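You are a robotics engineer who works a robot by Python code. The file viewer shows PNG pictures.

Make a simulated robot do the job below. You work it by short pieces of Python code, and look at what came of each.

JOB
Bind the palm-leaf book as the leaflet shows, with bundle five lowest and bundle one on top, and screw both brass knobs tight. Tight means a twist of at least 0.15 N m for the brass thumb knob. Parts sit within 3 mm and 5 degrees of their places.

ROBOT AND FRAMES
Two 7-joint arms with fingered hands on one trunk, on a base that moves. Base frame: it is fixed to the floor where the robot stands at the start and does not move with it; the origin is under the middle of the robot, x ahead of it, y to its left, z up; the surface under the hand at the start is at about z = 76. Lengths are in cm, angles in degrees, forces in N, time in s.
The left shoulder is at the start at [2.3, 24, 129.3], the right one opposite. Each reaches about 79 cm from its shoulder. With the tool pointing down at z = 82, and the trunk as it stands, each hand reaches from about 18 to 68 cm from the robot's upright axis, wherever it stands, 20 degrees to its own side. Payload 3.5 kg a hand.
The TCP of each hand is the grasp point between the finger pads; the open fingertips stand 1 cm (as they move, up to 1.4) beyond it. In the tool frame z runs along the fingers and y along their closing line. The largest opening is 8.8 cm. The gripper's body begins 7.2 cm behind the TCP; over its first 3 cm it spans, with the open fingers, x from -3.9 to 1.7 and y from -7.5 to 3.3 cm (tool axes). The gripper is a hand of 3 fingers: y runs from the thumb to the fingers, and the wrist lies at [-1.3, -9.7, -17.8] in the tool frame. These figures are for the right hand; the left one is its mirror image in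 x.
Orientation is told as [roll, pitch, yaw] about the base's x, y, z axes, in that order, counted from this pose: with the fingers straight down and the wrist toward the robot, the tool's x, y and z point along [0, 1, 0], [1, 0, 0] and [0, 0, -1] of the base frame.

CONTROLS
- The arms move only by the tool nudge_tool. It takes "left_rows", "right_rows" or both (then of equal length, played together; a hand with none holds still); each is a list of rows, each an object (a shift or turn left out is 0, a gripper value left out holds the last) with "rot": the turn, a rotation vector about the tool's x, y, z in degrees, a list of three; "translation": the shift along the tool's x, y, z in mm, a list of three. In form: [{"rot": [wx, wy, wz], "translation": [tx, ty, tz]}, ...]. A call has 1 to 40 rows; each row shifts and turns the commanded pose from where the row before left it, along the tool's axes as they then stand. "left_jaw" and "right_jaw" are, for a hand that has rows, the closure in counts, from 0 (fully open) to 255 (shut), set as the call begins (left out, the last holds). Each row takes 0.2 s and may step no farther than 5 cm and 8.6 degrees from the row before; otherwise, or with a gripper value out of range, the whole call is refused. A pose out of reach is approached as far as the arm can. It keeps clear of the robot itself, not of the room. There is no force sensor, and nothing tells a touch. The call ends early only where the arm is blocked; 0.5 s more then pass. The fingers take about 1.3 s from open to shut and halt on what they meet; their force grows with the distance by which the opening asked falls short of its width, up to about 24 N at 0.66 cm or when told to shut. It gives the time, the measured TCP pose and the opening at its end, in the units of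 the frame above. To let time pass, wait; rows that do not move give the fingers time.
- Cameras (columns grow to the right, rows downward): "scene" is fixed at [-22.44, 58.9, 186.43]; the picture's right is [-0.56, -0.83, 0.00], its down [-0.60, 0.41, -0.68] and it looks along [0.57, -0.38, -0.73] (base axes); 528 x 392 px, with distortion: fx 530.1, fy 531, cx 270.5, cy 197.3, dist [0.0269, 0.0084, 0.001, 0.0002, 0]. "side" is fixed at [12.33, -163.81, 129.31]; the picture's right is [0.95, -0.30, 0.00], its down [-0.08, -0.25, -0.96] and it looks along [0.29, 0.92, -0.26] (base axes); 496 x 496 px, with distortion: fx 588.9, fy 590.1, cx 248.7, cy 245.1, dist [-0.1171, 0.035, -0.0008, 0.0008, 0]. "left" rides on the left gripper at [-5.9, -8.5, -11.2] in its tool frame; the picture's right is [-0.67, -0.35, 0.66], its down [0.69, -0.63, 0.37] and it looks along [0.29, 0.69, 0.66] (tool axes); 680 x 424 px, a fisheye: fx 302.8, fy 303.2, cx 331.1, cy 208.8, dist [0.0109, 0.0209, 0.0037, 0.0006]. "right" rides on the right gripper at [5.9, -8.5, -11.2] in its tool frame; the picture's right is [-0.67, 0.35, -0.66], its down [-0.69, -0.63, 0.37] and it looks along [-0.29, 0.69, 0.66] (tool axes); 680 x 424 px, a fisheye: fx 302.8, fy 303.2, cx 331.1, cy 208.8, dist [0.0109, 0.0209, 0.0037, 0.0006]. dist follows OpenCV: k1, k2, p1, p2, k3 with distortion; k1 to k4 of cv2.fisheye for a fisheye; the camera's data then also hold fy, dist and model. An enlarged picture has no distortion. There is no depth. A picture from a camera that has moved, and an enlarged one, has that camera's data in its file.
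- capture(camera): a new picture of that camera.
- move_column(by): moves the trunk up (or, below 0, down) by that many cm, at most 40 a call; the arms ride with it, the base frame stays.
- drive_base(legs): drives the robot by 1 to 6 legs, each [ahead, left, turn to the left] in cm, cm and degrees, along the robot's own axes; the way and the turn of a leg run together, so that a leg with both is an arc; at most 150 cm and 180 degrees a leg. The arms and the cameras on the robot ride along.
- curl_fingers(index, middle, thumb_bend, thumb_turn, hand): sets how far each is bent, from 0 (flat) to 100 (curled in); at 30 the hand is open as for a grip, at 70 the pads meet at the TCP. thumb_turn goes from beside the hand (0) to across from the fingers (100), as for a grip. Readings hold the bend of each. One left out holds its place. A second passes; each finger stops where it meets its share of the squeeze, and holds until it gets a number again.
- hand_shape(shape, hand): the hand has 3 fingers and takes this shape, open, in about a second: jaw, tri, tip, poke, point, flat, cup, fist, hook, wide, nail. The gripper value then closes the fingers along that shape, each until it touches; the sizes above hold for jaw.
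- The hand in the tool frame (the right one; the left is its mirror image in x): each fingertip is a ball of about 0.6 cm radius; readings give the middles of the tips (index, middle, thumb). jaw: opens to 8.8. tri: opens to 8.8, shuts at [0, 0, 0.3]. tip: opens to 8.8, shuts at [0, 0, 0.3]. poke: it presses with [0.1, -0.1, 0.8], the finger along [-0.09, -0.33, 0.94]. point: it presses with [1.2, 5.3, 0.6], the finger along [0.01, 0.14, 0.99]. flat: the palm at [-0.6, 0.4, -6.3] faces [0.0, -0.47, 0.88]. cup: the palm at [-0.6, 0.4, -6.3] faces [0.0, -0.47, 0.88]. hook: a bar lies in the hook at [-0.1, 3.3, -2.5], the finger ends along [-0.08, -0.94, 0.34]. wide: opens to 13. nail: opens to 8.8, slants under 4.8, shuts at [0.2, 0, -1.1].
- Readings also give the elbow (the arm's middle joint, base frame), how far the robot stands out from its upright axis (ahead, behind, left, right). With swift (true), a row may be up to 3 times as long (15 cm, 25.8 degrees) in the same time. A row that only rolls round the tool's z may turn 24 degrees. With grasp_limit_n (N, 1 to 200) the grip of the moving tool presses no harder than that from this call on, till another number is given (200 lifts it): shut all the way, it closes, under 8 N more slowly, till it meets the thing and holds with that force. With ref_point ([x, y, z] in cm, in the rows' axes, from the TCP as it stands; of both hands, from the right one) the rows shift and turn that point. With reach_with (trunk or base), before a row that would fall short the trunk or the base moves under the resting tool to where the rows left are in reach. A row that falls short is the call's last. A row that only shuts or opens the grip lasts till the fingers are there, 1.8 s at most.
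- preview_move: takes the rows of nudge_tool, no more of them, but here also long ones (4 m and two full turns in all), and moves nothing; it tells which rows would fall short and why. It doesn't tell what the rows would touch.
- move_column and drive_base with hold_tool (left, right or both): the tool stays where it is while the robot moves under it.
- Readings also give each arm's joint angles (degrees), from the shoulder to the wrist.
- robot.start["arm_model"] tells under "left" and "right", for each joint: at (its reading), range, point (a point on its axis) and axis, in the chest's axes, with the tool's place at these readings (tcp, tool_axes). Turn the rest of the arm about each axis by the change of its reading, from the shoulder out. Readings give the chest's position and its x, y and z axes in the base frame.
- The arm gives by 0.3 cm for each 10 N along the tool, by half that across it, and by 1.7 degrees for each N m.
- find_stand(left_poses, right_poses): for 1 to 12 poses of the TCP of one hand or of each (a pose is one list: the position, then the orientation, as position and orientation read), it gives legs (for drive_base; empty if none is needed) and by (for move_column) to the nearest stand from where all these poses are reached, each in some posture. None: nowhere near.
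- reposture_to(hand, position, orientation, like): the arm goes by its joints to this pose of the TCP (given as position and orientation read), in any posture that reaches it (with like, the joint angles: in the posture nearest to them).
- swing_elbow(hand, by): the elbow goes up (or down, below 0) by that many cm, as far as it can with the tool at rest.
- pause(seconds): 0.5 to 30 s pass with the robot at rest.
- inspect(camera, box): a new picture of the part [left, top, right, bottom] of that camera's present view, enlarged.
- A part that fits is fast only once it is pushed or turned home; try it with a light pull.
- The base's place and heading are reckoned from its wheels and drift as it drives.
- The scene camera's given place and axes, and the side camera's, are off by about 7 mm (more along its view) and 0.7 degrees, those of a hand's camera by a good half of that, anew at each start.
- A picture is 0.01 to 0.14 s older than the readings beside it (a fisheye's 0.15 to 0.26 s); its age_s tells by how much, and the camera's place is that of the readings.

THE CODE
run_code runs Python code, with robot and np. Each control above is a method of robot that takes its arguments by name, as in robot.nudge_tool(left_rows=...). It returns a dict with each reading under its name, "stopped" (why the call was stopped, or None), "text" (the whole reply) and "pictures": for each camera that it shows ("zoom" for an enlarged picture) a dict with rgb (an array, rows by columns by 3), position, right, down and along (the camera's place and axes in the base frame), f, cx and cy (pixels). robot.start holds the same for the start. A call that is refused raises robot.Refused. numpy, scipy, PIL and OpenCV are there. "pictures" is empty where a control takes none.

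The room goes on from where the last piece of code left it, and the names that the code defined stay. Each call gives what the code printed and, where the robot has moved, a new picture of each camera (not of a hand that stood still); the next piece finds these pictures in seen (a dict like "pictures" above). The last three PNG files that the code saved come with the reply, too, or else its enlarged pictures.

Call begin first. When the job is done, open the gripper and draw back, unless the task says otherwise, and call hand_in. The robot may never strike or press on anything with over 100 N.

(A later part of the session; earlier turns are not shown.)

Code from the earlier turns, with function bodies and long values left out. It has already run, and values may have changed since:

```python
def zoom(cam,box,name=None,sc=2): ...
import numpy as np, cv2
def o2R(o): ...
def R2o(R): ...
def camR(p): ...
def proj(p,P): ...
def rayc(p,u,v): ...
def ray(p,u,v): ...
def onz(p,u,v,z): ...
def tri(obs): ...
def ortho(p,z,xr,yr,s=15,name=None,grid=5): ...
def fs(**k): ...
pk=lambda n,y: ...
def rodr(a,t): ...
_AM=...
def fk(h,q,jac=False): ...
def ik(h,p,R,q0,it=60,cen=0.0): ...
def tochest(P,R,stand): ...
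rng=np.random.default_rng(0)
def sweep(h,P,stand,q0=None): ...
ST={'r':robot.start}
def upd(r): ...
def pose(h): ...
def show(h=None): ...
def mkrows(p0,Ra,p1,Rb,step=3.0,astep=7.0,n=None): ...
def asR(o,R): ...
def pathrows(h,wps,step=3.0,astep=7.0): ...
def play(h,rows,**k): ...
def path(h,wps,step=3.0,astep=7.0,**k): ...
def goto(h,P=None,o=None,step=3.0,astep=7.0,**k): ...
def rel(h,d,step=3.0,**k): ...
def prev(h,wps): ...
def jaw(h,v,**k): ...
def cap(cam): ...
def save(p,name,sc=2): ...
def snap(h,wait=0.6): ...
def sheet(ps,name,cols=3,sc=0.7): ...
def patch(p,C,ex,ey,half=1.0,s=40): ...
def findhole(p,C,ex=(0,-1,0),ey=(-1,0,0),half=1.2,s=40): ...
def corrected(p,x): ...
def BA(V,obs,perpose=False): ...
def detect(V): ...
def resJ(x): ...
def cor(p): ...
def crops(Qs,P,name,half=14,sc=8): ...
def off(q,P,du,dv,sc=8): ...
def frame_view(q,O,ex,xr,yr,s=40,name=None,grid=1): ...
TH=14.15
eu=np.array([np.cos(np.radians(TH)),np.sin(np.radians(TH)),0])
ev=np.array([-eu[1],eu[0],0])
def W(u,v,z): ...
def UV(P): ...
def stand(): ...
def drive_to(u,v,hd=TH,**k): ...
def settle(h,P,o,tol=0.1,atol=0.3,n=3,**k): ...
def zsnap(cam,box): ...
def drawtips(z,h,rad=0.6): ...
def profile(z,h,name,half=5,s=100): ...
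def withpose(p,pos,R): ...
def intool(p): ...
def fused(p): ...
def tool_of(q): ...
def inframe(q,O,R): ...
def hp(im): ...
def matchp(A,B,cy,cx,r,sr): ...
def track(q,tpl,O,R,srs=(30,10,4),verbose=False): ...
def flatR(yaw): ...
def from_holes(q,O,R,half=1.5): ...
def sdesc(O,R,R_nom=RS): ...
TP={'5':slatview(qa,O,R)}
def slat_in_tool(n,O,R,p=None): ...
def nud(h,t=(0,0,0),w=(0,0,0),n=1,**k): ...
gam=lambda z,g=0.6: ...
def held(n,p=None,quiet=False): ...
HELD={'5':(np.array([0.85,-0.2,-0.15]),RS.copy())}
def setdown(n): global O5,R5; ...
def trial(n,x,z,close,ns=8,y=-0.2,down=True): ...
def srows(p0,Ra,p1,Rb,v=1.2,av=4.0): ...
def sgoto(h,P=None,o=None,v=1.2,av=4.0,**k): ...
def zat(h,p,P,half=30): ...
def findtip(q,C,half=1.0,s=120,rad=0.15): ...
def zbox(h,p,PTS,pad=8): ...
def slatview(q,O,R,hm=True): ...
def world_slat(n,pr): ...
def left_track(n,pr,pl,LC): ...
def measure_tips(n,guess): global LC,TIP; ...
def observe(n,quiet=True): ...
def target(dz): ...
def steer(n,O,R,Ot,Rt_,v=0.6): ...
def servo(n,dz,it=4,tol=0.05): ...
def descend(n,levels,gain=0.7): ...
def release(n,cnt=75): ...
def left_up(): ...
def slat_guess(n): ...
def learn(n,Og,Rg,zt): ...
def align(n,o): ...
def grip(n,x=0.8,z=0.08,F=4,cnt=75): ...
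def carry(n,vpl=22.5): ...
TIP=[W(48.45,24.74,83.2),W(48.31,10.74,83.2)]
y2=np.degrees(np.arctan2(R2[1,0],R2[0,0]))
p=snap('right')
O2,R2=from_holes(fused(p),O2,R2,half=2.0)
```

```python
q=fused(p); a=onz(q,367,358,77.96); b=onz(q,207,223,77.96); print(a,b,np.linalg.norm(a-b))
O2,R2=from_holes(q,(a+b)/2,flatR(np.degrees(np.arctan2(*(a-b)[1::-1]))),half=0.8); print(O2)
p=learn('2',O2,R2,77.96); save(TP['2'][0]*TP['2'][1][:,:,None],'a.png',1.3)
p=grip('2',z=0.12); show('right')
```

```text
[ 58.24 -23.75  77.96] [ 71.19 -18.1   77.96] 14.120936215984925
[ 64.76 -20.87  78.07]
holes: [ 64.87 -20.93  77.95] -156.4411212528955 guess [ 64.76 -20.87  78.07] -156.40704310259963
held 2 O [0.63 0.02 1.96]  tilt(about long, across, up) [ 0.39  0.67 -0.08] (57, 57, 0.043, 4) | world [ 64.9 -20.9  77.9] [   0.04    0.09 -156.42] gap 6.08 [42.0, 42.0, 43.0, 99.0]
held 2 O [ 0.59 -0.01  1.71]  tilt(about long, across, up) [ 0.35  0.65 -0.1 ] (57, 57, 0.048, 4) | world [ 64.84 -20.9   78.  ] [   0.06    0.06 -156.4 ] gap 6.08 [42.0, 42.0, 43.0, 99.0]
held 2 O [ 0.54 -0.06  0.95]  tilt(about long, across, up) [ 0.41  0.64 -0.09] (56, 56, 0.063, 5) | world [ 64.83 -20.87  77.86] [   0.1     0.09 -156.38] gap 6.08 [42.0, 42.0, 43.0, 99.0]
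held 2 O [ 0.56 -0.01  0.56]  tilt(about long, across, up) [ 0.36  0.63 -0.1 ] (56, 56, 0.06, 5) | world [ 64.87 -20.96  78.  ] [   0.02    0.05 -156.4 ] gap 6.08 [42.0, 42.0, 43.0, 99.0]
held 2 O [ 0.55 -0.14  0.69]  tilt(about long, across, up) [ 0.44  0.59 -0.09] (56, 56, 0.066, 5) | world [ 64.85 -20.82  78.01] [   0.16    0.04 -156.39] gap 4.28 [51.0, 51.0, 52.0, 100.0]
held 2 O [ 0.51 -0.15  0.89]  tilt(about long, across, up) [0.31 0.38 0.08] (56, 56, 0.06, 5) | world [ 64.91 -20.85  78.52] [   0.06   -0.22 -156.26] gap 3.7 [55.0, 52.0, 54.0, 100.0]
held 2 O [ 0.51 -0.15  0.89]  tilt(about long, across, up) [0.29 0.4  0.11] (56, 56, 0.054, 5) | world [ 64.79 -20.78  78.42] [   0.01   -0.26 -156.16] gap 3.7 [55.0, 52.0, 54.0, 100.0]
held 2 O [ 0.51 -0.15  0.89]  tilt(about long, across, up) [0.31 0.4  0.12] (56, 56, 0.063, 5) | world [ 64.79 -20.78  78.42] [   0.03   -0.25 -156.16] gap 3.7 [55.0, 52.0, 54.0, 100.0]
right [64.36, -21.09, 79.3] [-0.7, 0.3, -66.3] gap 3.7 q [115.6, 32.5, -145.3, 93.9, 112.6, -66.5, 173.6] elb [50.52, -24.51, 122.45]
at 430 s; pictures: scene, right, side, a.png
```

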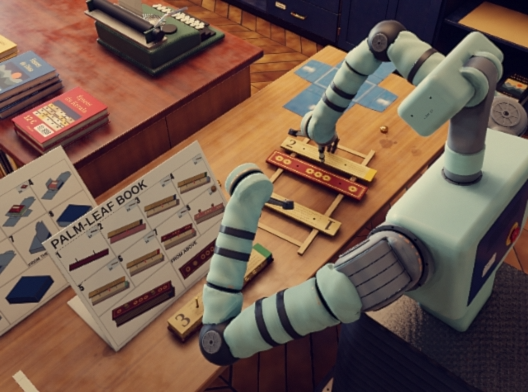

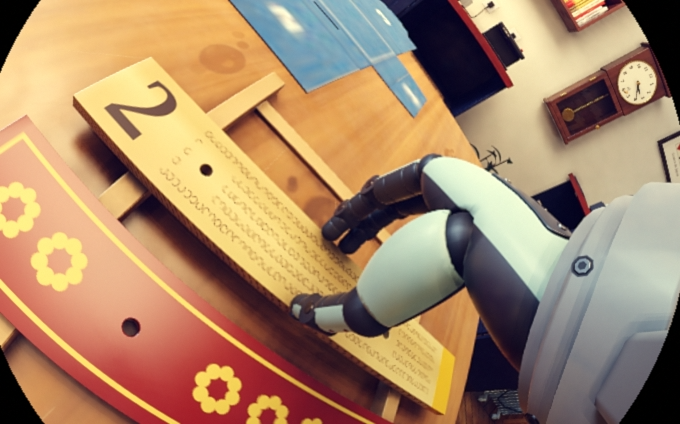

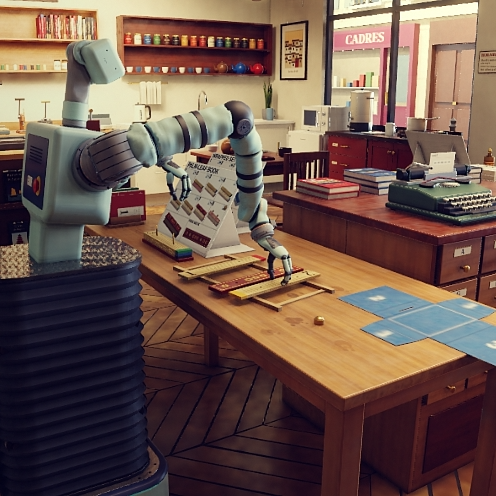

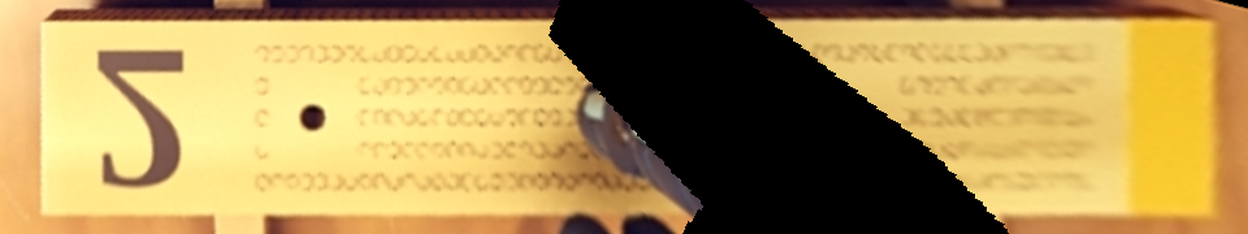

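```python
nud('right',(0,0,0.45),n=3); jaw('right',75); p=held('2')
O2,R2=world_slat('2',p); y2=np.degrees(np.arctan2(R2[1,0],R2[0,0]))
nud('right',(0,0,-6),n=4); show('right')
r=ST['r']; Cp=np.array(r['chest position']); Cr=np.array(r['chest axes']).T
def options(h,P,R,dv=0,du=0,dh=0,N=40):
    x,y,hd=ST['r']['robot x, y, heading']; B=np.array([x,y,0]); Rz=flatR(dh)
    c=B+Rz@(Cp-B)+dv*ev+du*eu; Rc=Rz@Cr; out=[]; m=_AM[h]
    for i in range(N):
        q0=m['rg'][:,0]+rng.random(7)*(m['rg'][:,1]-m['rg'][:,0]); q0[5]=-abs(q0[5])
        q,n=ik(h,Rc.T@(P-c),Rc.T@R,q0,80)
        if n<0.1: out.append(np.r_[np.minimum(q-m['rg'][:,0],m['rg'][:,1]-q).min(),q,UV(c+Rc@fk(h,q)[2][3])])
    out=np.array(sorted(out,key=lambda a:-a[0])); return out
for dv,du,dh in ((0,0,0),(8,0,0),(0,-3,-25)):
    print(dv,du,dh); print(np.round(options('right',O2+0.8*R2[:,0],o2R([0,0,y2+90]),dv,du,dh)[:8]))
```

```text
held 2 O [ 0.54 -0.14  0.94]  tilt(about long, across, up) [0.38 0.63 0.04] (56, 56, 0.061, 5) | world [ 64.92 -20.68  78.  ] [   0.04   -0.01 -156.3 ] gap 6.36 [42.0, 41.0, 40.0, 99.0]
right [64.65, -21.11, 85.01] [-0.6, 0.3, -66.3] gap 6.36 q [121.7, 40.0, -140.6, 99.0, 115.6, -75.1, 172.7] elb [49.93, -27.36, 125.84]
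0 0 0
[[  20.   35.   -3.    2.   92.   13. -142.  128.   28.  -31.   86.]
 [  16.   35.   -7.    6.   92.    4. -136.  121.   27.  -29.   86.]
 [  16.   35.   -7.    6.   92.    4. -136.  121.   27.  -29.   86.]
 [  14.   35.   -9.    9.   92.   -1. -132.  117.   27.  -28.   86.]
 [  14.   35.   -9.    9.   92.   -1. -132.  116.   27.  -28.   86.]
 [  12.   36.  -11.   11.   92.   -5. -130.  113.   27.  -27.   87.]
 [  10.   36.  -13.   13.   92.   -9. -127.  110.   27.  -26.   87.]
 [   9.   36.  -14.   14.   92.  -11. -126.  109.   27.  -26.   87.]]
8 0 0
[[  19.   35.   -4.   17.   94.   -2. -125.  104.   28.  -23.   86.]
 [  17.   87.   59. -106.   95. -147.   98.  -65.   39.  -44.  113.]
 [  16.   36.   -7.   21.   94.   -8. -120.   99.   28.  -21.   86.]
 [  14.   37.   -9.   24.   94.  -11. -118.   96.   28.  -20.   87.]
 [  13.   37.  -10.   25.   94.  -14. -116.   94.   28.  -20.   87.]
 [  12.   38.  -11.   26.   94.  -15. -115.   93.   28.  -19.   87.]
 [  12.   38.  -11.   27.   94.  -16. -115.   93.   28.  -19.   87.]
 [   9.   39.  -14.   30.   94.  -20. -111.   89.   28.  -18.   87.]]
0 -3 -25
[[  22.   77.   -1.  -56.   40.   59. -116.  146.   28.  -37.  101.]
 [  22.   94.    2. -103.   40.  100.  -97.  150.   30.  -37.  107.]
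 [  14.   69.   -9.  -27.   39.   27. -117.  135.   27.  -34.   98.]
 [  13.   69.  -10.  -26.   39.   25. -117.  135.   27.  -34.   98.]
 [  12.   69.  -11.  -22.   39.   21. -116.  133.   26.  -34.   98.]
 [  12.   68.  -11.  -21.   39.   20. -116.  133.   26.  -33.   98.]
 [  11.   68.  -12.  -19.   39.   17. -115.  131.   26.  -33.   98.]
 [  10.   68.  -13.  -16.   39.   14. -115.  130.   26.  -33.   98.]]
at 433 s; pictures: scene, right, side
```

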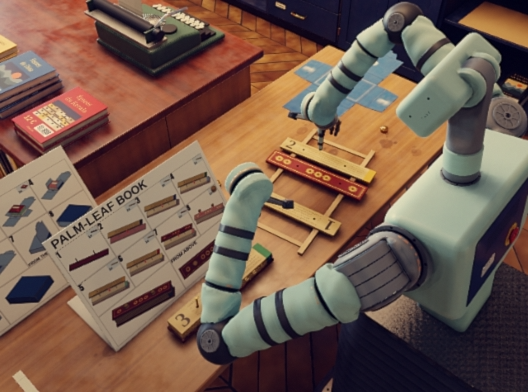

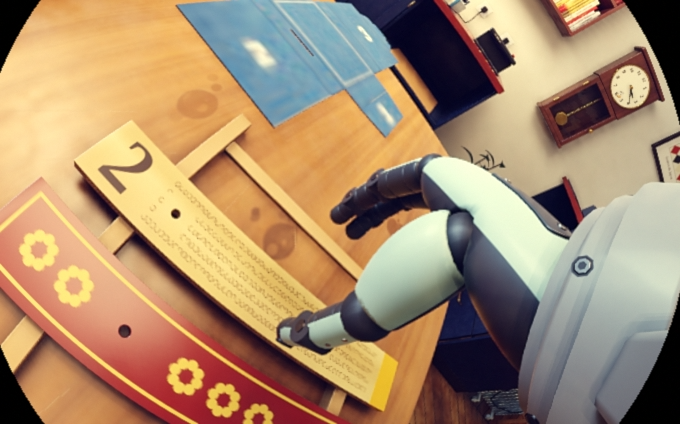

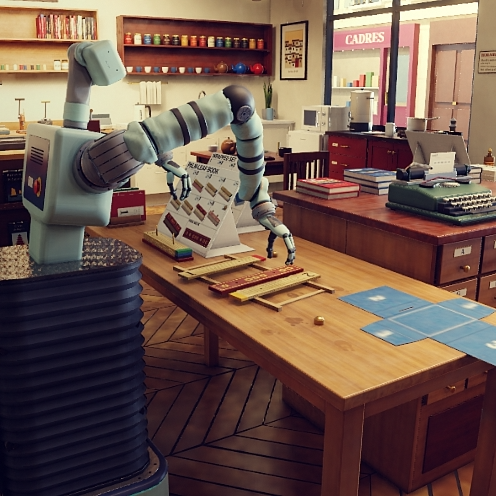

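```python
sgoto('right',O2+[0,0,10],-10,v=3,av=8); show('right')
r=upd(robot.swing_elbow(hand='right',by=-45)); show('right'); print(UV(np.array(ST['r']['right_elbow'])))
sgoto('right',O2+[0,0,6],y2+90,v=3,av=8); show('right'); print(UV(np.array(ST['r']['right_elbow'])))
```

```text
right [64.91, -20.81, 87.9] [0.2, 0.0, -10.0] gap 6.36 q [113.0, 68.4, -122.4, 119.0, 69.7, -69.9, 134.5] elb [47.62, -41.73, 123.57]
Traceback (most recent call last):
  File "code58", line 3, in <module>
    r=upd(robot.swing_elbow(hand='right',by=-45)); show('right'); print(UV(np.array(ST['r']['right_elbow'])))
          ~~~~~~~~~~~~~~~~~^^^^^^^^^^^^^^^^^^^^^
Refused: -45 is not a number from -40 to 40
at 436 s; pictures: scene, right, side
```

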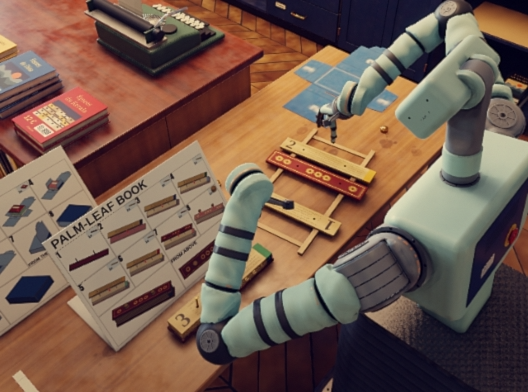

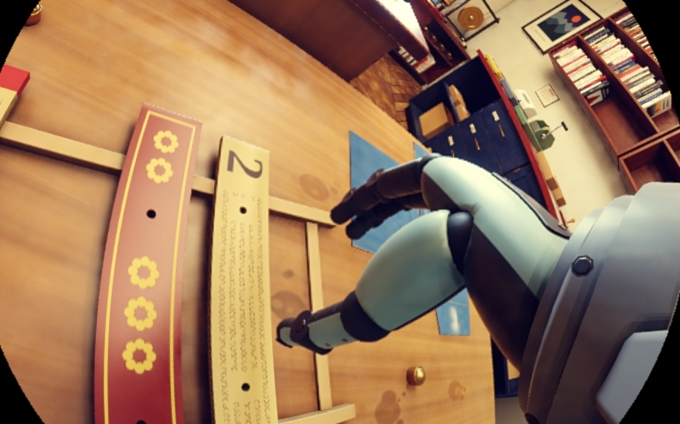

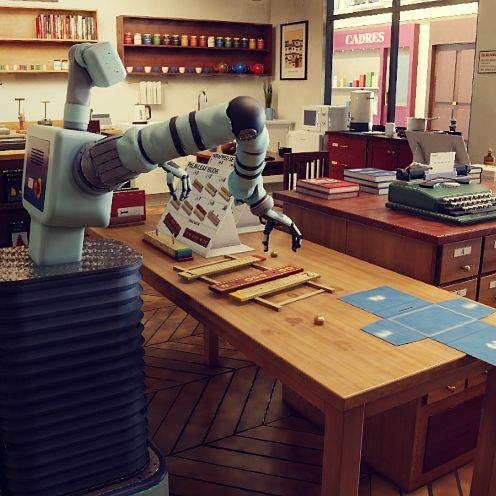

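```python
r=upd(robot.swing_elbow(hand='right',by=-38)); show('right'); print(UV(np.array(ST['r']['right_elbow'])))
sgoto('right',O2+[0,0,6],y2+90,v=3,av=8); show('right'); print(UV(np.array(ST['r']['right_elbow'])))
```

```text
right [64.87, -20.9, 87.8] [0.1, 0.3, -10.1] gap 6.36 q [34.7, 31.4, -11.2, 116.8, 61.9, -135.4, 99.0] elb [39.38, -38.99, 89.84]
[ 28.65 -47.43  89.84]
right [64.92, -20.47, 83.99] [0.2, -0.3, -66.4] gap 6.36 q [40.8, -2.4, 3.2, 96.4, 26.4, -160.8, 137.6] elb [36.71, -21.76, 87.77]
[ 30.28 -30.07  87.77]
at 441 s; pictures: scene, right, side
```

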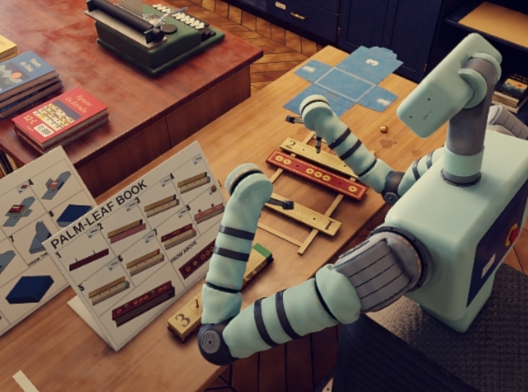

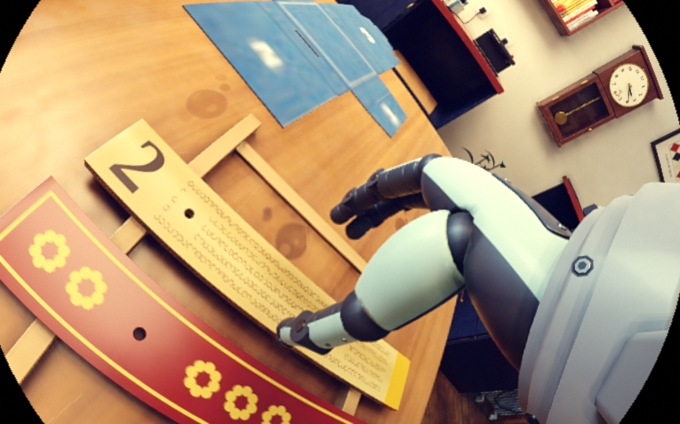

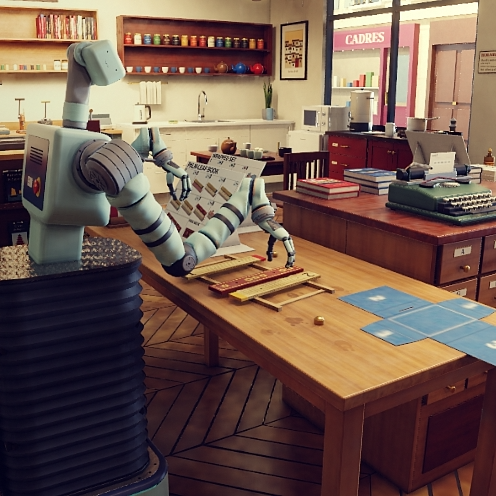

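```python
def grip(n,x=0.8,z=0.1,F=4,cnt=75):
    jaw('right',cnt)
    align(n,(x,-0.05,1.8)); align(n,(x,-0.05,z+0.05))
    for i in range(4):
        if abs(HELD[n][0][2]-z)>0.05 or abs(HELD[n][0][0]-x)>0.08: align(n,(x,-0.05,z))
    if abs(HELD[n][0][2]-z)>0.12 or abs(HELD[n][0][0]-x)>0.15: raise RuntimeError('not aligned')
    jaw('right',255,grasp_limit_n=F); held(n)
    nud('right',(0,0,-0.8),n=4); held(n)
    play('right',[{'translation':[8,0,0]},{'translation':[-8,0,0]},{'translation':[0,2,0]},{'translation':[0,-2,0]}]); held(n); return held(n)
p=learn('2',O2,R2,77.96)
p=grip('2',z=0.11); show('right')
```

```text
holes: [ 64.91 -20.77  78.04] -156.31847666186232 guess [ 64.92 -20.68  78.  ] -156.2984074274769
held 2 O [ 0.79 -0.09  1.91]  tilt(about long, across, up) [0.14 0.28 0.06] (59, 59, 0.049, 4) | world [ 64.94 -20.74  77.98] [  -0.01    0.05 -156.28] gap 6.04 [42.0, 42.0, 43.0, 99.0]
held 2 O [ 0.63 -0.07  0.07]  tilt(about long, across, up) [-0.03 -0.38  0.06] (58, 58, 0.079, 6) | world [ 64.9  -20.7   77.92] [   0.08    0.04 -156.36] gap 6.04 [42.0, 42.0, 43.0, 99.0]
held 2 O [ 0.83 -0.06  0.  ]  tilt(about long, across, up) [-0.03 -0.39  0.05] (57, 57, 0.063, 5) | world [ 64.86 -20.74  78.05] [   0.1     0.02 -156.37] gap 6.04 [42.0, 42.0, 43.0, 99.0]
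held 2 O [1.02 0.   0.22]  tilt(about long, across, up) [ 0.11  0.38 -0.44] (57, 57, 0.066, 4) | world [ 64.9  -20.7   78.06] [   0.09   -0.05 -156.41] gap 6.04 [42.0, 42.0, 43.0, 99.0]
held 2 O [ 0.8  -0.14 -0.02]  tilt(about long, across, up) [-0.01  0.05  0.05] (58, 58, 0.074, 6) | world [ 64.97 -20.74  77.99] [   0.04   -0.04 -156.31] gap 6.04 [42.0, 42.0, 43.0, 99.0]
held 2 O [ 0.74 -0.05  0.15]  tilt(about long, across, up) [0.01 0.05 0.05] (57, 57, 0.058, 5) | world [ 64.95 -20.69  77.91] [   0.02    0.02 -156.41] gap 6.04 [42.0, 42.0, 43.0, 99.0]
held 2 O [ 0.74 -0.1   0.16]  tilt(about long, across, up) [0.01 0.05 0.15] (59, 59, 0.069, 6) | world [ 64.93 -20.64  77.92] [   0.01    0.03 -156.32] gap 4.63 [49.0, 49.0, 49.0, 100.0]
held 2 O [ 0.74 -0.09  0.18]  tilt(about long, across, up) [0.08 0.44 0.37] (58, 58, 0.067, 5) | world [ 64.82 -20.65  78.87] [   0.09    0.5  -156.04] gap 4.63 [49.0, 48.0, 49.0, 100.0]
held 2 O [ 0.74 -0.07  0.21]  tilt(about long, across, up) [ 0.15 -0.06 -0.6 ] (59, 59, 0.066, 6) | world [ 64.99 -20.66  78.86] [   0.23   -0.06 -156.95] gap 4.65 [49.0, 48.0, 48.0, 100.0]
held 2 O [ 0.74 -0.07  0.21]  tilt(about long, across, up) [ 0.17 -0.14 -0.59] (59, 59, 0.066, 6) | world [ 65.   -20.66  78.85] [   0.22   -0.14 -156.95] gap 4.65 [49.0, 48.0, 48.0, 100.0]
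right [64.29, -21.04, 79.07] [0.1, 0.0, -66.4] gap 4.65 q [35.4, 1.6, -1.9, 93.8, 25.9, -151.5, 138.0] elb [35.37, -24.77, 85.94]
at 459 s; pictures: scene, right, side
```

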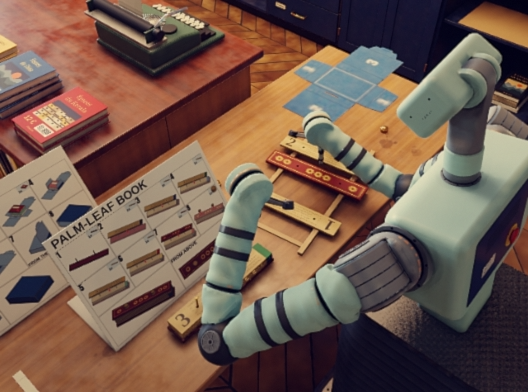

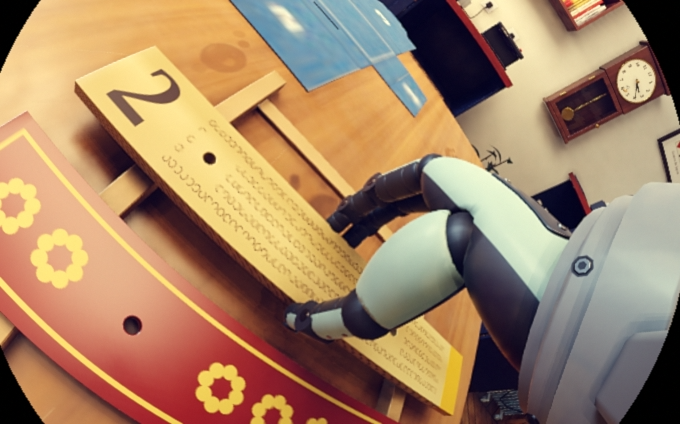

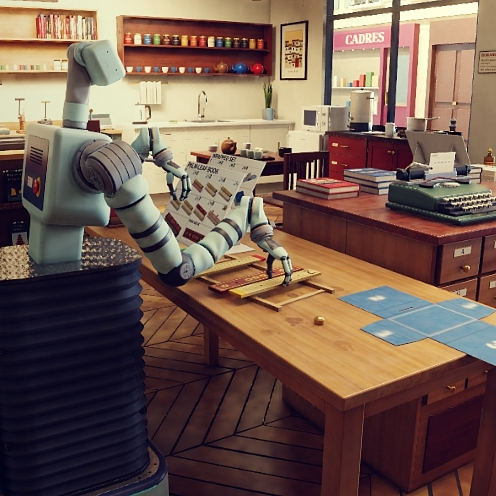

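```python
def regrip(n,x=0.8,z=0.06,F=4,ztop=77.98,cnt=80):
    p=held(n,quiet=True); O,R=world_slat(n,p); nud('right',(0,0,O[2]-ztop),n=4); jaw('right',cnt); held(n)
    for i in range(6):
        if abs(HELD[n][0][2]-z)>0.05 or abs(HELD[n][0][0]-x)>0.07: align(n,(x,-0.05,z))
    if abs(HELD[n][0][2]-z)>0.12 or abs(HELD[n][0][0]-x)>0.15: raise RuntimeError('not aligned')
    jaw('right',255,grasp_limit_n=F); held(n)
    nud('right',(0,0,-0.8),n=4); held(n)
    play('right',[{'translation':[8,0,0]},{'translation':[-8,0,0]},{'translation':[0,2,0]},{'translation':[0,-2,0]}]); held(n); return held(n)
p=regrip('2')
```

```text
held 2 O [ 0.68 -0.12  0.08]  tilt(about long, across, up) [-0.01  0.06  0.51] (58, 58, 0.074, 6) | world [ 64.86 -20.59  77.98] [   0.09    0.07 -155.83] gap 5.89 [43.0, 43.0, 44.0, 99.0]
held 2 O [0.76 0.   0.1 ]  tilt(about long, across, up) [-0.03  0.11  0.01] (57, 57, 0.065, 5) | world [ 64.86 -20.62  78.  ] [   0.12   -0.01 -155.9 ] gap 5.89 [43.0, 43.0, 44.0, 99.0]
held 2 O [ 0.75 -0.03  0.1 ]  tilt(about long, across, up) [ 0.02  0.13 -0.07] (58, 58, 0.069, 6) | world [ 64.84 -20.59  78.01] [   0.15    0.   -155.98] gap 4.68 [48.0, 48.0, 49.0, 100.0]
held 2 O [ 0.75 -0.03  0.12]  tilt(about long, across, up) [ 0.15  1.19 -0.11] (57, 57, 0.065, 5) | world [ 64.73 -20.74  78.71] [   0.21    1.01 -156.  ] gap 4.68 [48.0, 48.0, 49.0, 100.0]
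held 2 O [ 0.75 -0.03  0.12]  tilt(about long, across, up) [ 0.15  1.15 -0.12] (57, 57, 0.065, 5) | world [ 64.76 -20.64  78.78] [   0.2     1.05 -156.01] gap 4.68 [48.0, 48.0, 49.0, 100.0]
held 2 O [ 0.75 -0.03  0.12]  tilt(about long, across, up) [ 0.14  1.17 -0.12] (57, 57, 0.067, 5) | world [ 64.76 -20.64  78.78] [   0.19    1.07 -156.01] gap 4.68 [48.0, 48.0, 49.0, 100.0]
at 470 s; pictures: scene, side
```

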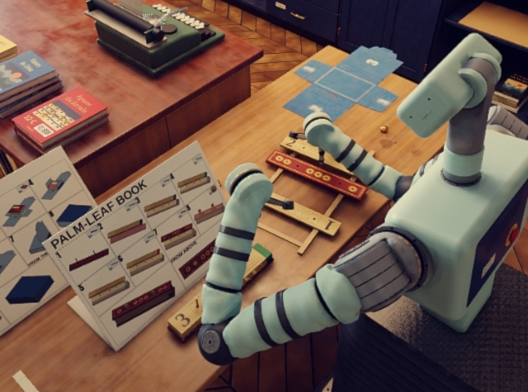

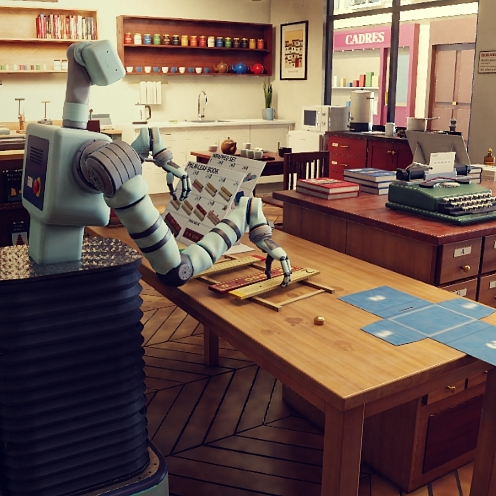

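```python
P,R=pose('right'); sgoto('right',[P[0],P[1],81.5],v=0.6); held('2')
sgoto('right',[P[0],P[1],81.5],TH); held('2'); show('right')
upd(robot.swing_elbow(hand='right',by=8)); held('2'); show('right')
carry('2'); show('right')
t,qz=measure_tips('2',TIP)
```

```text
held 2 O [ 0.75 -0.03  0.12]  tilt(about long, across, up) [ 0.12  1.21 -0.12] (57, 56, 0.07, 5) | world [ 64.77 -20.57  81.34] [   0.19    1.1  -156.02] gap 4.68 [48.0, 48.0, 49.0, 100.0]
held 2 O [ 0.79 -0.02  0.16]  tilt(about long, across, up) [ 0.64 -0.36 -1.  ] (58, 53, 0.082, 6) | world [ 63.92 -20.4   81.33] [  0.95  -0.28 -77.  ] gap 4.71 [48.0, 49.0, 51.0, 99.0]
right [64.13, -21.15, 81.56] [0.1, -0.3, 14.0] gap 4.71 q [26.3, 43.8, -17.8, 114.6, 55.9, -95.6, 66.3] elb [36.2, -45.56, 91.86]
held 2 O [ 0.76 -0.02  0.12]  tilt(about long, across, up) [-0.03 -0.4  -0.07] (58, 53, 0.085, 6) | world [ 63.93 -20.44  81.34] [  0.28  -0.33 -76.07] gap 4.63 [48.0, 49.0, 50.0, 100.0]
right [64.13, -21.17, 81.54] [0.1, -0.3, 14.0] gap 4.63 q [37.4, 62.0, -38.9, 115.3, 57.5, -81.4, 79.9] elb [40.09, -49.5, 99.93]
held 2 O [ 0.76 -0.02  0.12]  tilt(about long, across, up) [-0.04 -0.38 -0.07] (58, 53, 0.087, 6) | world [ 63.78 -20.43  81.55] [  0.25  -0.28 -76.09] gap 4.63 [48.0, 49.0, 50.0, 100.0]
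held 2 O [ 0.76 -0.03  0.16]  tilt(about long, across, up) [ 0.67 -0.45 -0.1 ] (58, 51, 0.088, 6) | world [ 56.55 -13.11  81.73] [  0.87  -0.35 -75.65] gap 4.72 [48.0, 49.0, 47.0, 100.0]
held 2 O [0.78 0.01 0.13]  tilt(about long, across, up) [-0.18  0.36 -0.51] (57, 51, 0.08, 5) | world [ 55.87 -10.13  86.07] [ -0.39   0.11 -76.11] gap 4.65 [48.0, 48.0, 50.0, 100.0]
stand [ 4.81 21.45 14.4 ]
held 2 O [0.78 0.01 0.13]  tilt(about long, across, up) [-0.28  0.56 -0.52] (57, 51, 0.094, 5) | world [47.15 20.47 86.1 ] [ -0.43   0.48 -75.71] gap 4.65 [48.0, 48.0, 50.0, 100.0]
right [46.61, 26.15, 86.04] [0.2, 0.1, 14.2] gap 4.62 q [53.6, 35.8, -50.2, 121.5, 67.2, -124.4, 115.0] elb [37.21, -5.11, 95.86]
held 2 O [ 0.79 -0.03  0.15]  tilt(about long, across, up) [0.25 1.53 0.1 ] (57, 51, 0.068, 5) | world [46.4  26.88 85.88] [  0.21   1.76 -75.71] gap 4.63 [48.0, 49.0, 50.0, 99.0]
left sees [46.33 26.95 85.73] [  0.08   1.7  -75.64] (55, 42, 0.17, 0)
tip [48.18 24.56 83.21] [48.44 24.61 83.21] tri [48.32 24.56 83.21] [0.12 0.12] 2.1 2.1
tip [48.04 10.55 83.21] [48.02 10.49 83.21] tri [48.05 10.47 83.16] [0.02 0.02] 1.9 3.9
spacing 14.093853433012983
L only [array([48.17, 24.58, 83.23]), array([48.03, 10.58, 83.23])]
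R only [array([48.39, 24.57, 83.33]), array([47.97, 10.58, 83.33])]
disagree [0.22 0.05 0.11]
at 496 s; pictures: scene, right, left, side, a.png
```

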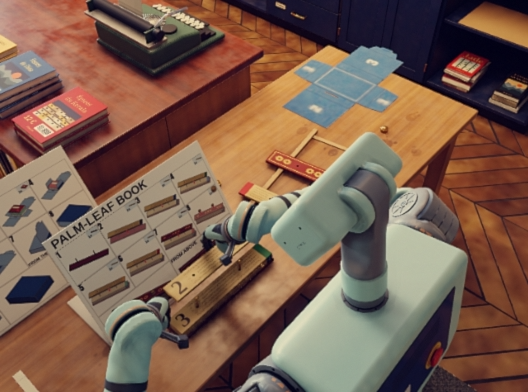

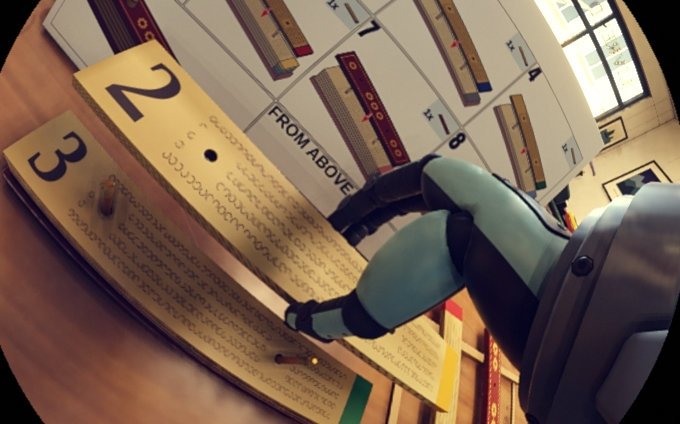

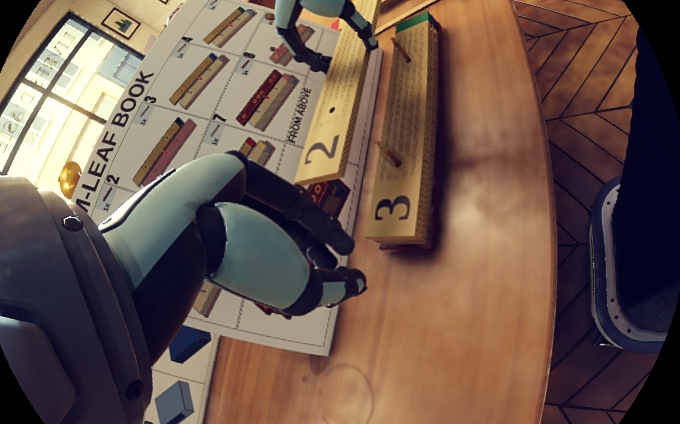

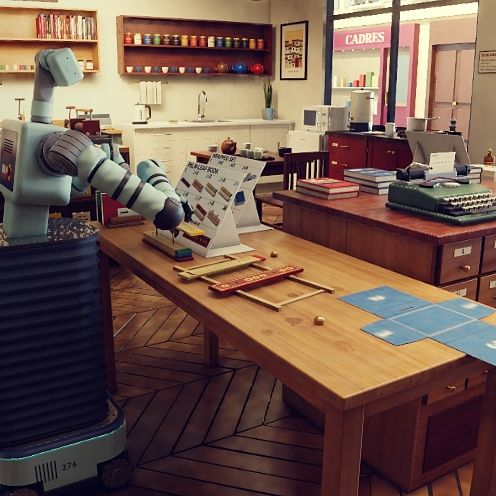

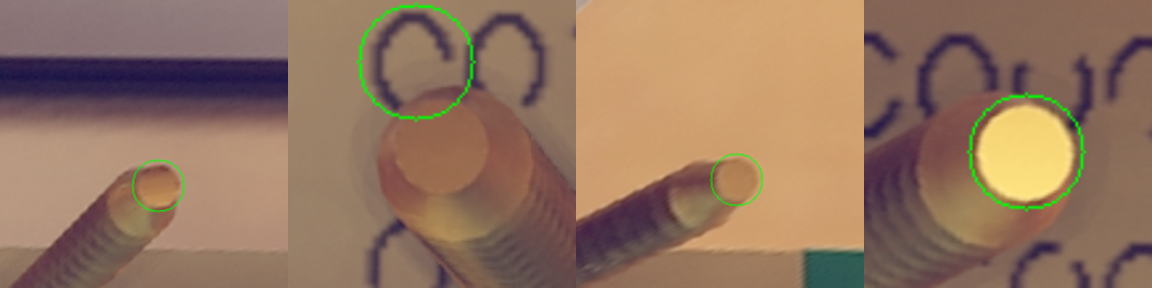

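```python
TIP=[W(48.16,24.55,83.24),W(48.02,10.55,83.24)]
O,R,pr,pl=observe('2'); steer('2',O,R,*target(2.6))
O,R,pr,pl=servo('2',1.25,tol=0.07)
O,R,pr,pl=descend('2',[0.9,0.65,0.35,0.0,-0.5])
save(gam(zat('left',pl,TIP[0]-[0,0,1],60),0.7),'a.png',1.0)
```

```text
hole-tip L [ 3.55 -2.73  2.56] R [ 3.37 -2.73  2.43] roll -0.1 | by arm [ 3.57 -2.8   2.75] [ 3.4  -2.8   2.55] (55, 42) | hand [ 0.81 -0.01  0.14] [ 0.1   0.57 -1.32]
hole-tip L [-0.1   0.12  2.45] R [0.15 0.12 2.37] roll 0.3 | by arm [-0.02  0.14  2.56] [0.21 0.14 2.47] (55, 39) | hand [ 0.76 -0.02  0.16] [ 0.44  0.97 -0.16]
hole-tip L [-0.09 -0.04  1.26] R [-0.09 -0.04  1.2 ] roll 0.2 | by arm [-0.   -0.07  1.4 ] [-0.   -0.07  1.33] (55, 39) | hand [ 0.76 -0.02  0.16] [ 0.47  0.9  -0.16]
hole-tip L [ 0.08 -0.1   1.06] R [ 0.08 -0.1   1.22] roll 0.1 | by arm [ 0.13 -0.11  1.16] [ 0.11 -0.11  1.32] (55, 39) | hand [ 0.76 -0.02  0.17] [ 0.43  0.81 -0.16]
hole-tip L [-0.04  0.08  1.36] R [-0.04  0.08  1.34] roll 0.1 | by arm [-0.06  0.09  1.42] [-0.07  0.09  1.42] (55, 39) | hand [ 0.76 -0.02  0.17] [ 0.45  0.74 -0.16]
hole-tip L [0.01 0.04 1.26] R [0.02 0.05 1.2 ] roll 0.1 | by arm [0.14 0.11 1.35] [0.14 0.11 1.3 ] (55, 39) | hand [ 0.76 -0.02  0.16] [ 0.45  0.92 -0.16]
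hole-tip L [0.01 0.05 1.26] R [0.02 0.05 1.2 ] roll 0.1 | by arm [0.14 0.11 1.35] [0.14 0.11 1.3 ] (55, 39) | hand [ 0.76 -0.02  0.16] [ 0.45  0.91 -0.17]
hole-tip L [-0.   -0.06  0.94] R [ 0.   -0.06  0.89] roll 0.1 | by arm [ 0.04 -0.02  1.08] [ 0.03 -0.02  1.01] (55, 39) | hand [ 0.76 -0.02  0.16] [ 0.44  0.92 -0.16]
hole-tip L [-0.01 -0.05  0.65] R [-0.01 -0.05  0.67] roll -0.4 | by arm [0.04 0.02 0.75] [0.06 0.02 0.77] (55, 39) | hand [ 0.76 -0.02  0.16] [ 0.45  1.   -0.16]
hole-tip L [0.05 0.04 0.37] R [0.05 0.04 0.33] roll -0.0 | by arm [0.12 0.06 0.53] [0.09 0.07 0.47] (55, 39) | hand [ 0.76 -0.02  0.16] [ 0.46  0.93 -0.17]
hole-tip L [ 0.03 -0.07  0.05] R [ 0.03 -0.07  0.01] roll -0.1 | by arm [ 0.08 -0.08  0.12] [ 0.05 -0.08  0.08] (53, 36) | hand [ 0.76 -0.02  0.16] [ 0.49  0.93 -0.17]
hole-tip L [-0.05  0.04 -0.46] R [-0.04  0.05 -0.43] roll 0.2 | by arm [-0.04  0.02 -0.28] [-0.07  0.02 -0.25] (51, 37) | hand [ 0.76 -0.02  0.16] [ 0.54  1.03 -0.17]
at 512 s; pictures: scene, right, side, a.png
```

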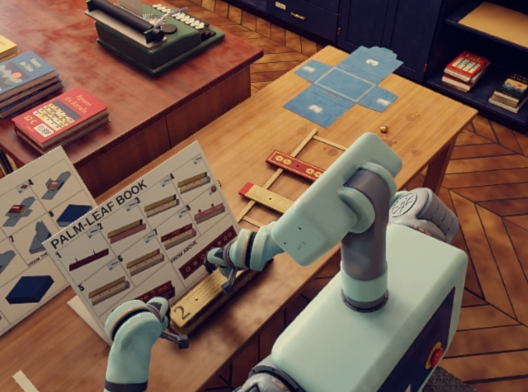

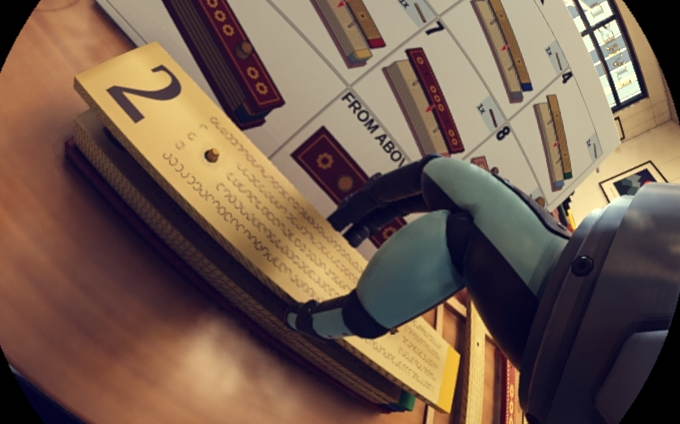

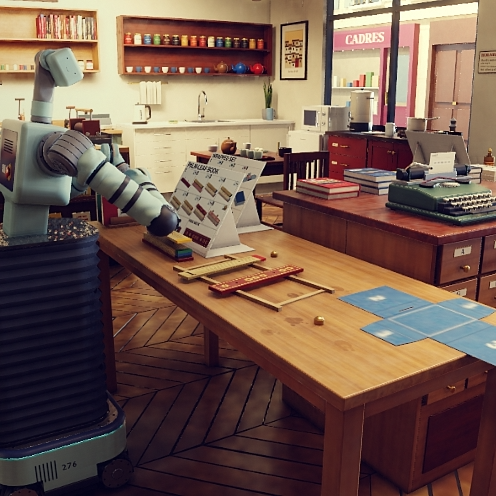

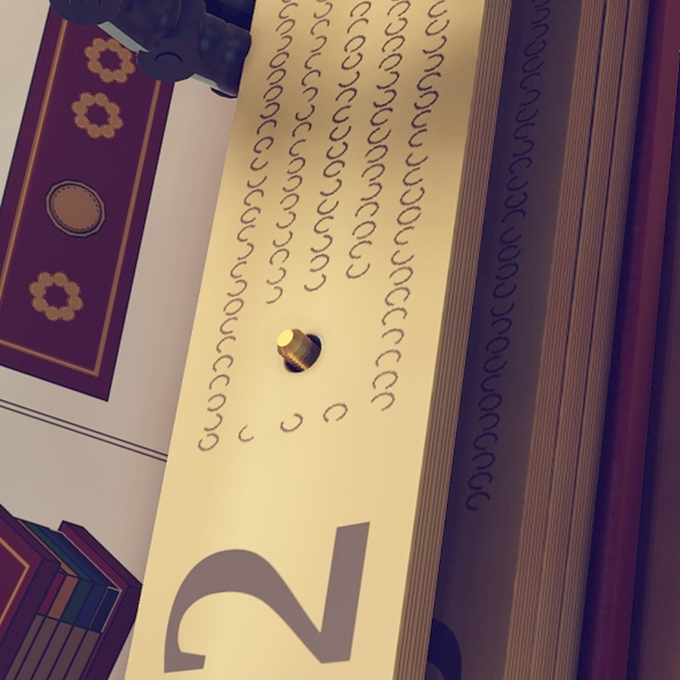

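```python
O,R,pr,pl=descend('2',[-1.2,-1.9,-2.4,-2.8])
assert O[2]-TIP[0][2]<-2.5
t=release('2')
left_up(); sgoto('right',W(50,6,91),TH,v=3)
drive_to(4.5,2)
O1,R1=slat_guess('1'); y1=np.degrees(np.arctan2(R1[1,0],R1[0,0]))
sgoto('right',O1+[0,0,9]-1.0*R1[:,0],y1+90,v=3,av=8); show()
p=learn('1',O1,R1,77.96); save(TP['1'][0]*TP['1'][1][:,:,None],'b.png',1.3)
p=grip('1',z=0.09)
```

```text
hole-tip L [ 0.02  0.08 -0.32] R [-0.02  0.08 -0.48] roll -0.6 | by arm [ 0.01  0.05 -0.17] [-0.06  0.06 -0.29] (53, 36) | hand [0.8  0.01 0.12] [-0.39  1.7  -0.34]
hole-tip L [-0.03  0.05 -0.91] R [-0.05  0.05 -0.98] roll -0.7 | by arm [-0.04  0.07 -0.77] [-0.09  0.07 -0.85] (50, 36) | hand [ 0.81  0.01 -0.09] [-0.68  1.81 -0.28]
shifted in hand [-0.3   0.11  0.05]
Traceback (most recent call last):
  File "code64", line 3, in <module>
    assert O[2]-TIP[0][2]<-2.5
           ^^^^^^^^^^^^^^^^^^^
AssertionError
at 514 s; pictures: scene, right, side, 1097_zoom.png, 1102_zoom.png
```

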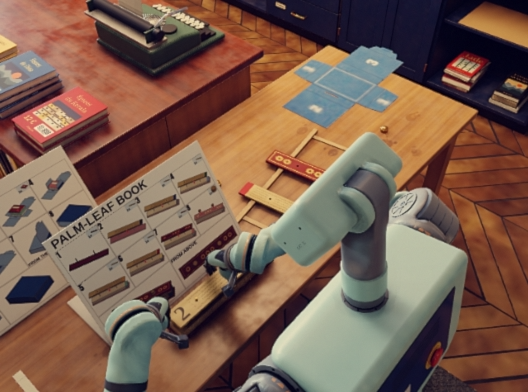

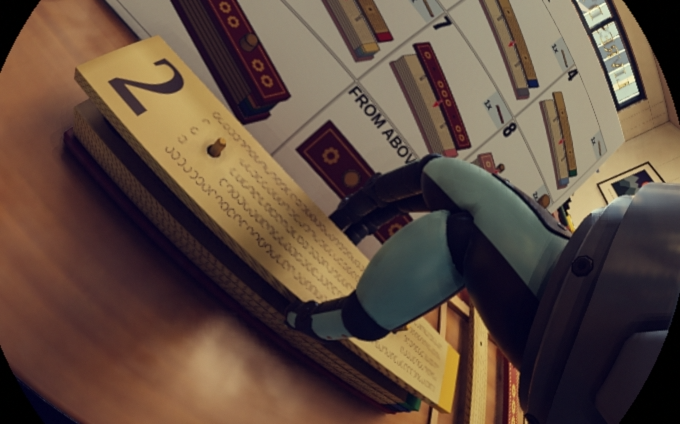

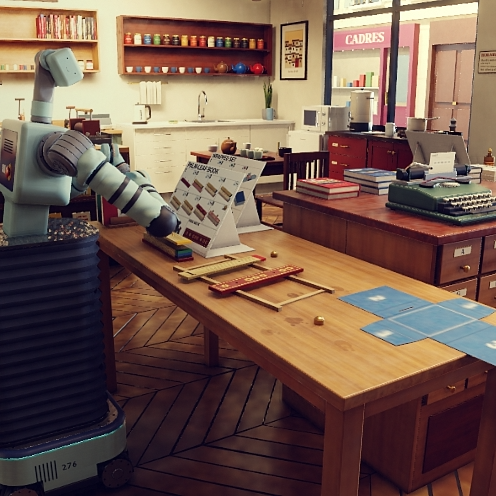

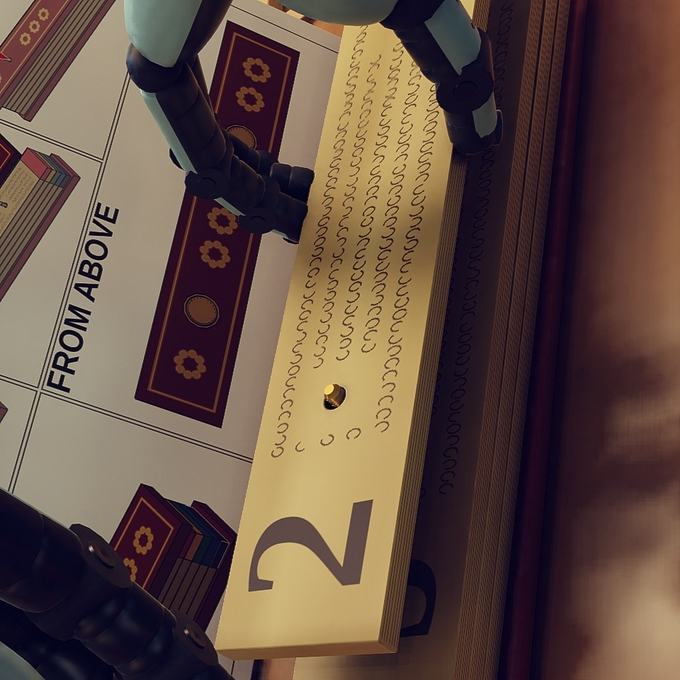

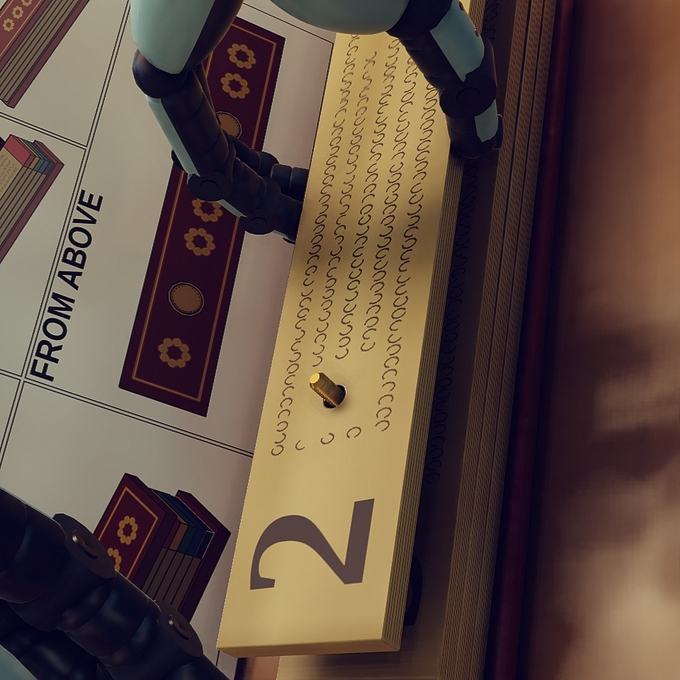

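```python
O,R,pr,pl=descend('2',[-1.3,-1.7,-2.1,-2.5,-2.8])
save(gam(zat('left',pl,TIP[0]-[0,0,2],70),0.7),'a.png',1.0)
```

```text
hole-tip L [-0.03  0.05 -0.96] R [-0.04  0.05 -0.95] roll -0.7 | by arm [-0.04  0.07 -0.82] [-0.1   0.07 -0.82] (50, 36) | hand [ 0.81  0.01 -0.09] [-0.69  1.51 -0.27]
hole-tip L [-0.05 -0.07 -1.3 ] R [ 0.01 -0.07 -1.28] roll 0.0 | by arm [ 0.04 -0.13 -1.17] [ 0.06 -0.13 -1.14] (47, 35) | hand [ 0.81  0.   -0.09] [-0.59  1.37 -0.55]
hole-tip L [-0.04 -0.02 -2.23] R [-0.08  0.   -1.45] roll 0.1 | by arm [-0.08  0.02 -2.1 ] [-0.14  0.04 -1.32] (47, 32) | hand [ 0.81  0.   -0.06] [-0.58 -1.61 -0.39]
shifted in hand [ 0.12 -3.12 -0.13]
at 518 s; pictures: scene, right, side, a.png
```

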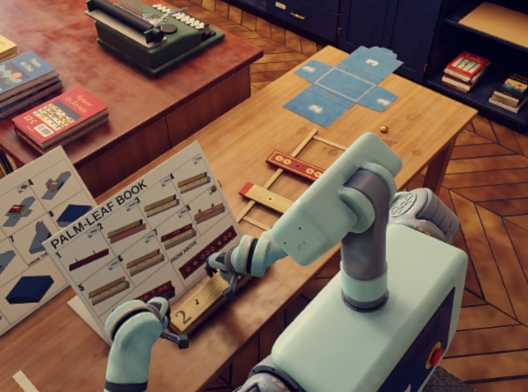

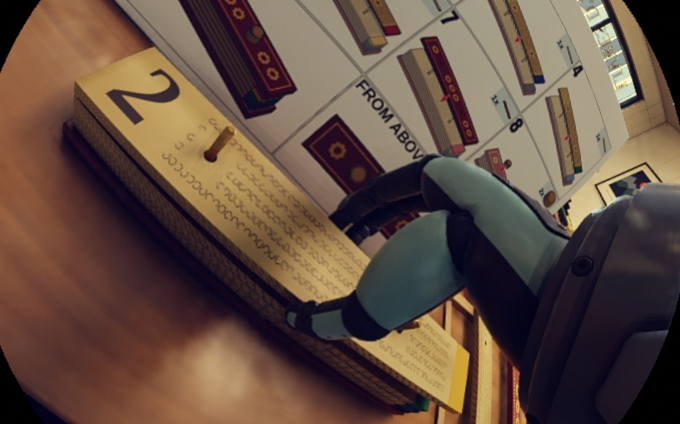

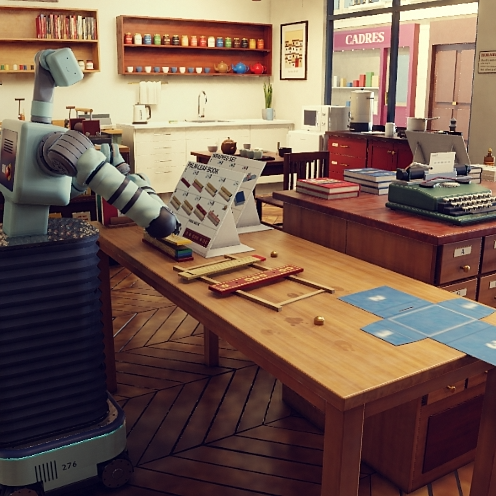

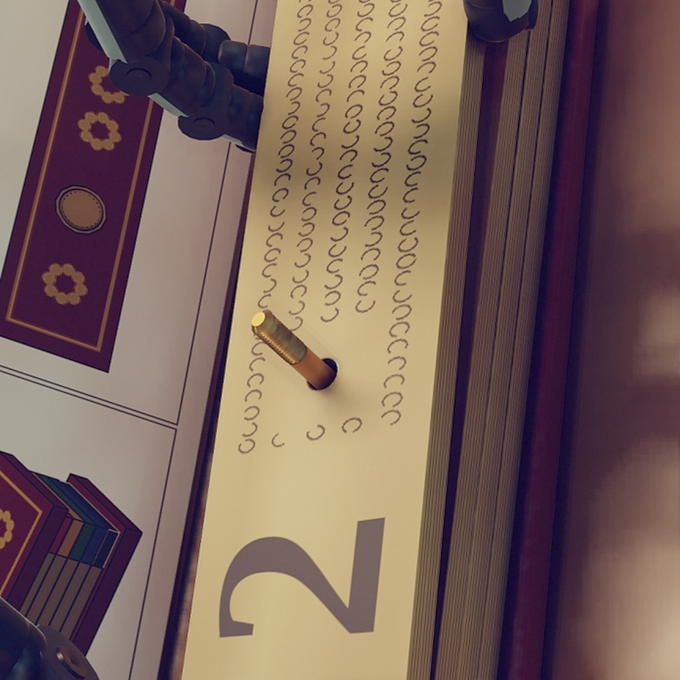

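```python
rel('right',0.07*eu); O,R,pr,pl=observe('2')
for i in range(3):
    dz=O[2]-TIP[0][2]
    if dz<-2.7: break
    Ot,_=target(max(dz-0.4,-2.8)); rel('right',Ot-O,step=0.2); O,R,pr,pl=observe('2')
save(gam(zat('left',pl,TIP[0]-[0,0,2],70),0.7),'a.png',1.0)
```

```text
hole-tip L [ 0.08  0.04 -2.02] R [-0.03  0.05 -1.56] roll 0.3 | by arm [ 0.08 -0.06 -1.89] [-0.04 -0.06 -1.44] (49, 31) | hand [ 0.79 -0.01 -0.06] [-0.3  -0.3  -0.57]
hole-tip L [-0.02 -0.09 -2.19] R [-0.01 -0.09 -2.09] roll 0.6 | by arm [ 0.1  -0.14 -2.05] [ 0.1  -0.14 -1.94] (46, 31) | hand [ 0.78 -0.03 -0.08] [-0.05  1.14 -0.17]
hole-tip L [ 0.05 -0.01 -2.73] R [ 0.1  -0.   -2.31] roll 0.6 | by arm [ 0.07  0.05 -2.64] [ 0.12  0.05 -2.22] (48, 34) | hand [ 0.76 -0.03 -0.06] [-0.11 -0.14  0.04]
hole-tip L [ 0.08  0.04 -2.89] R [ 0.02  0.05 -2.84] roll 0.9 | by arm [ 0.07  0.09 -2.84] [-0.    0.09 -2.8 ] (48, 33) | hand [ 0.78 -0.02 -0.06] [ 0.18  1.34 -0.47]
at 523 s; pictures: scene, right, side, a.png
```

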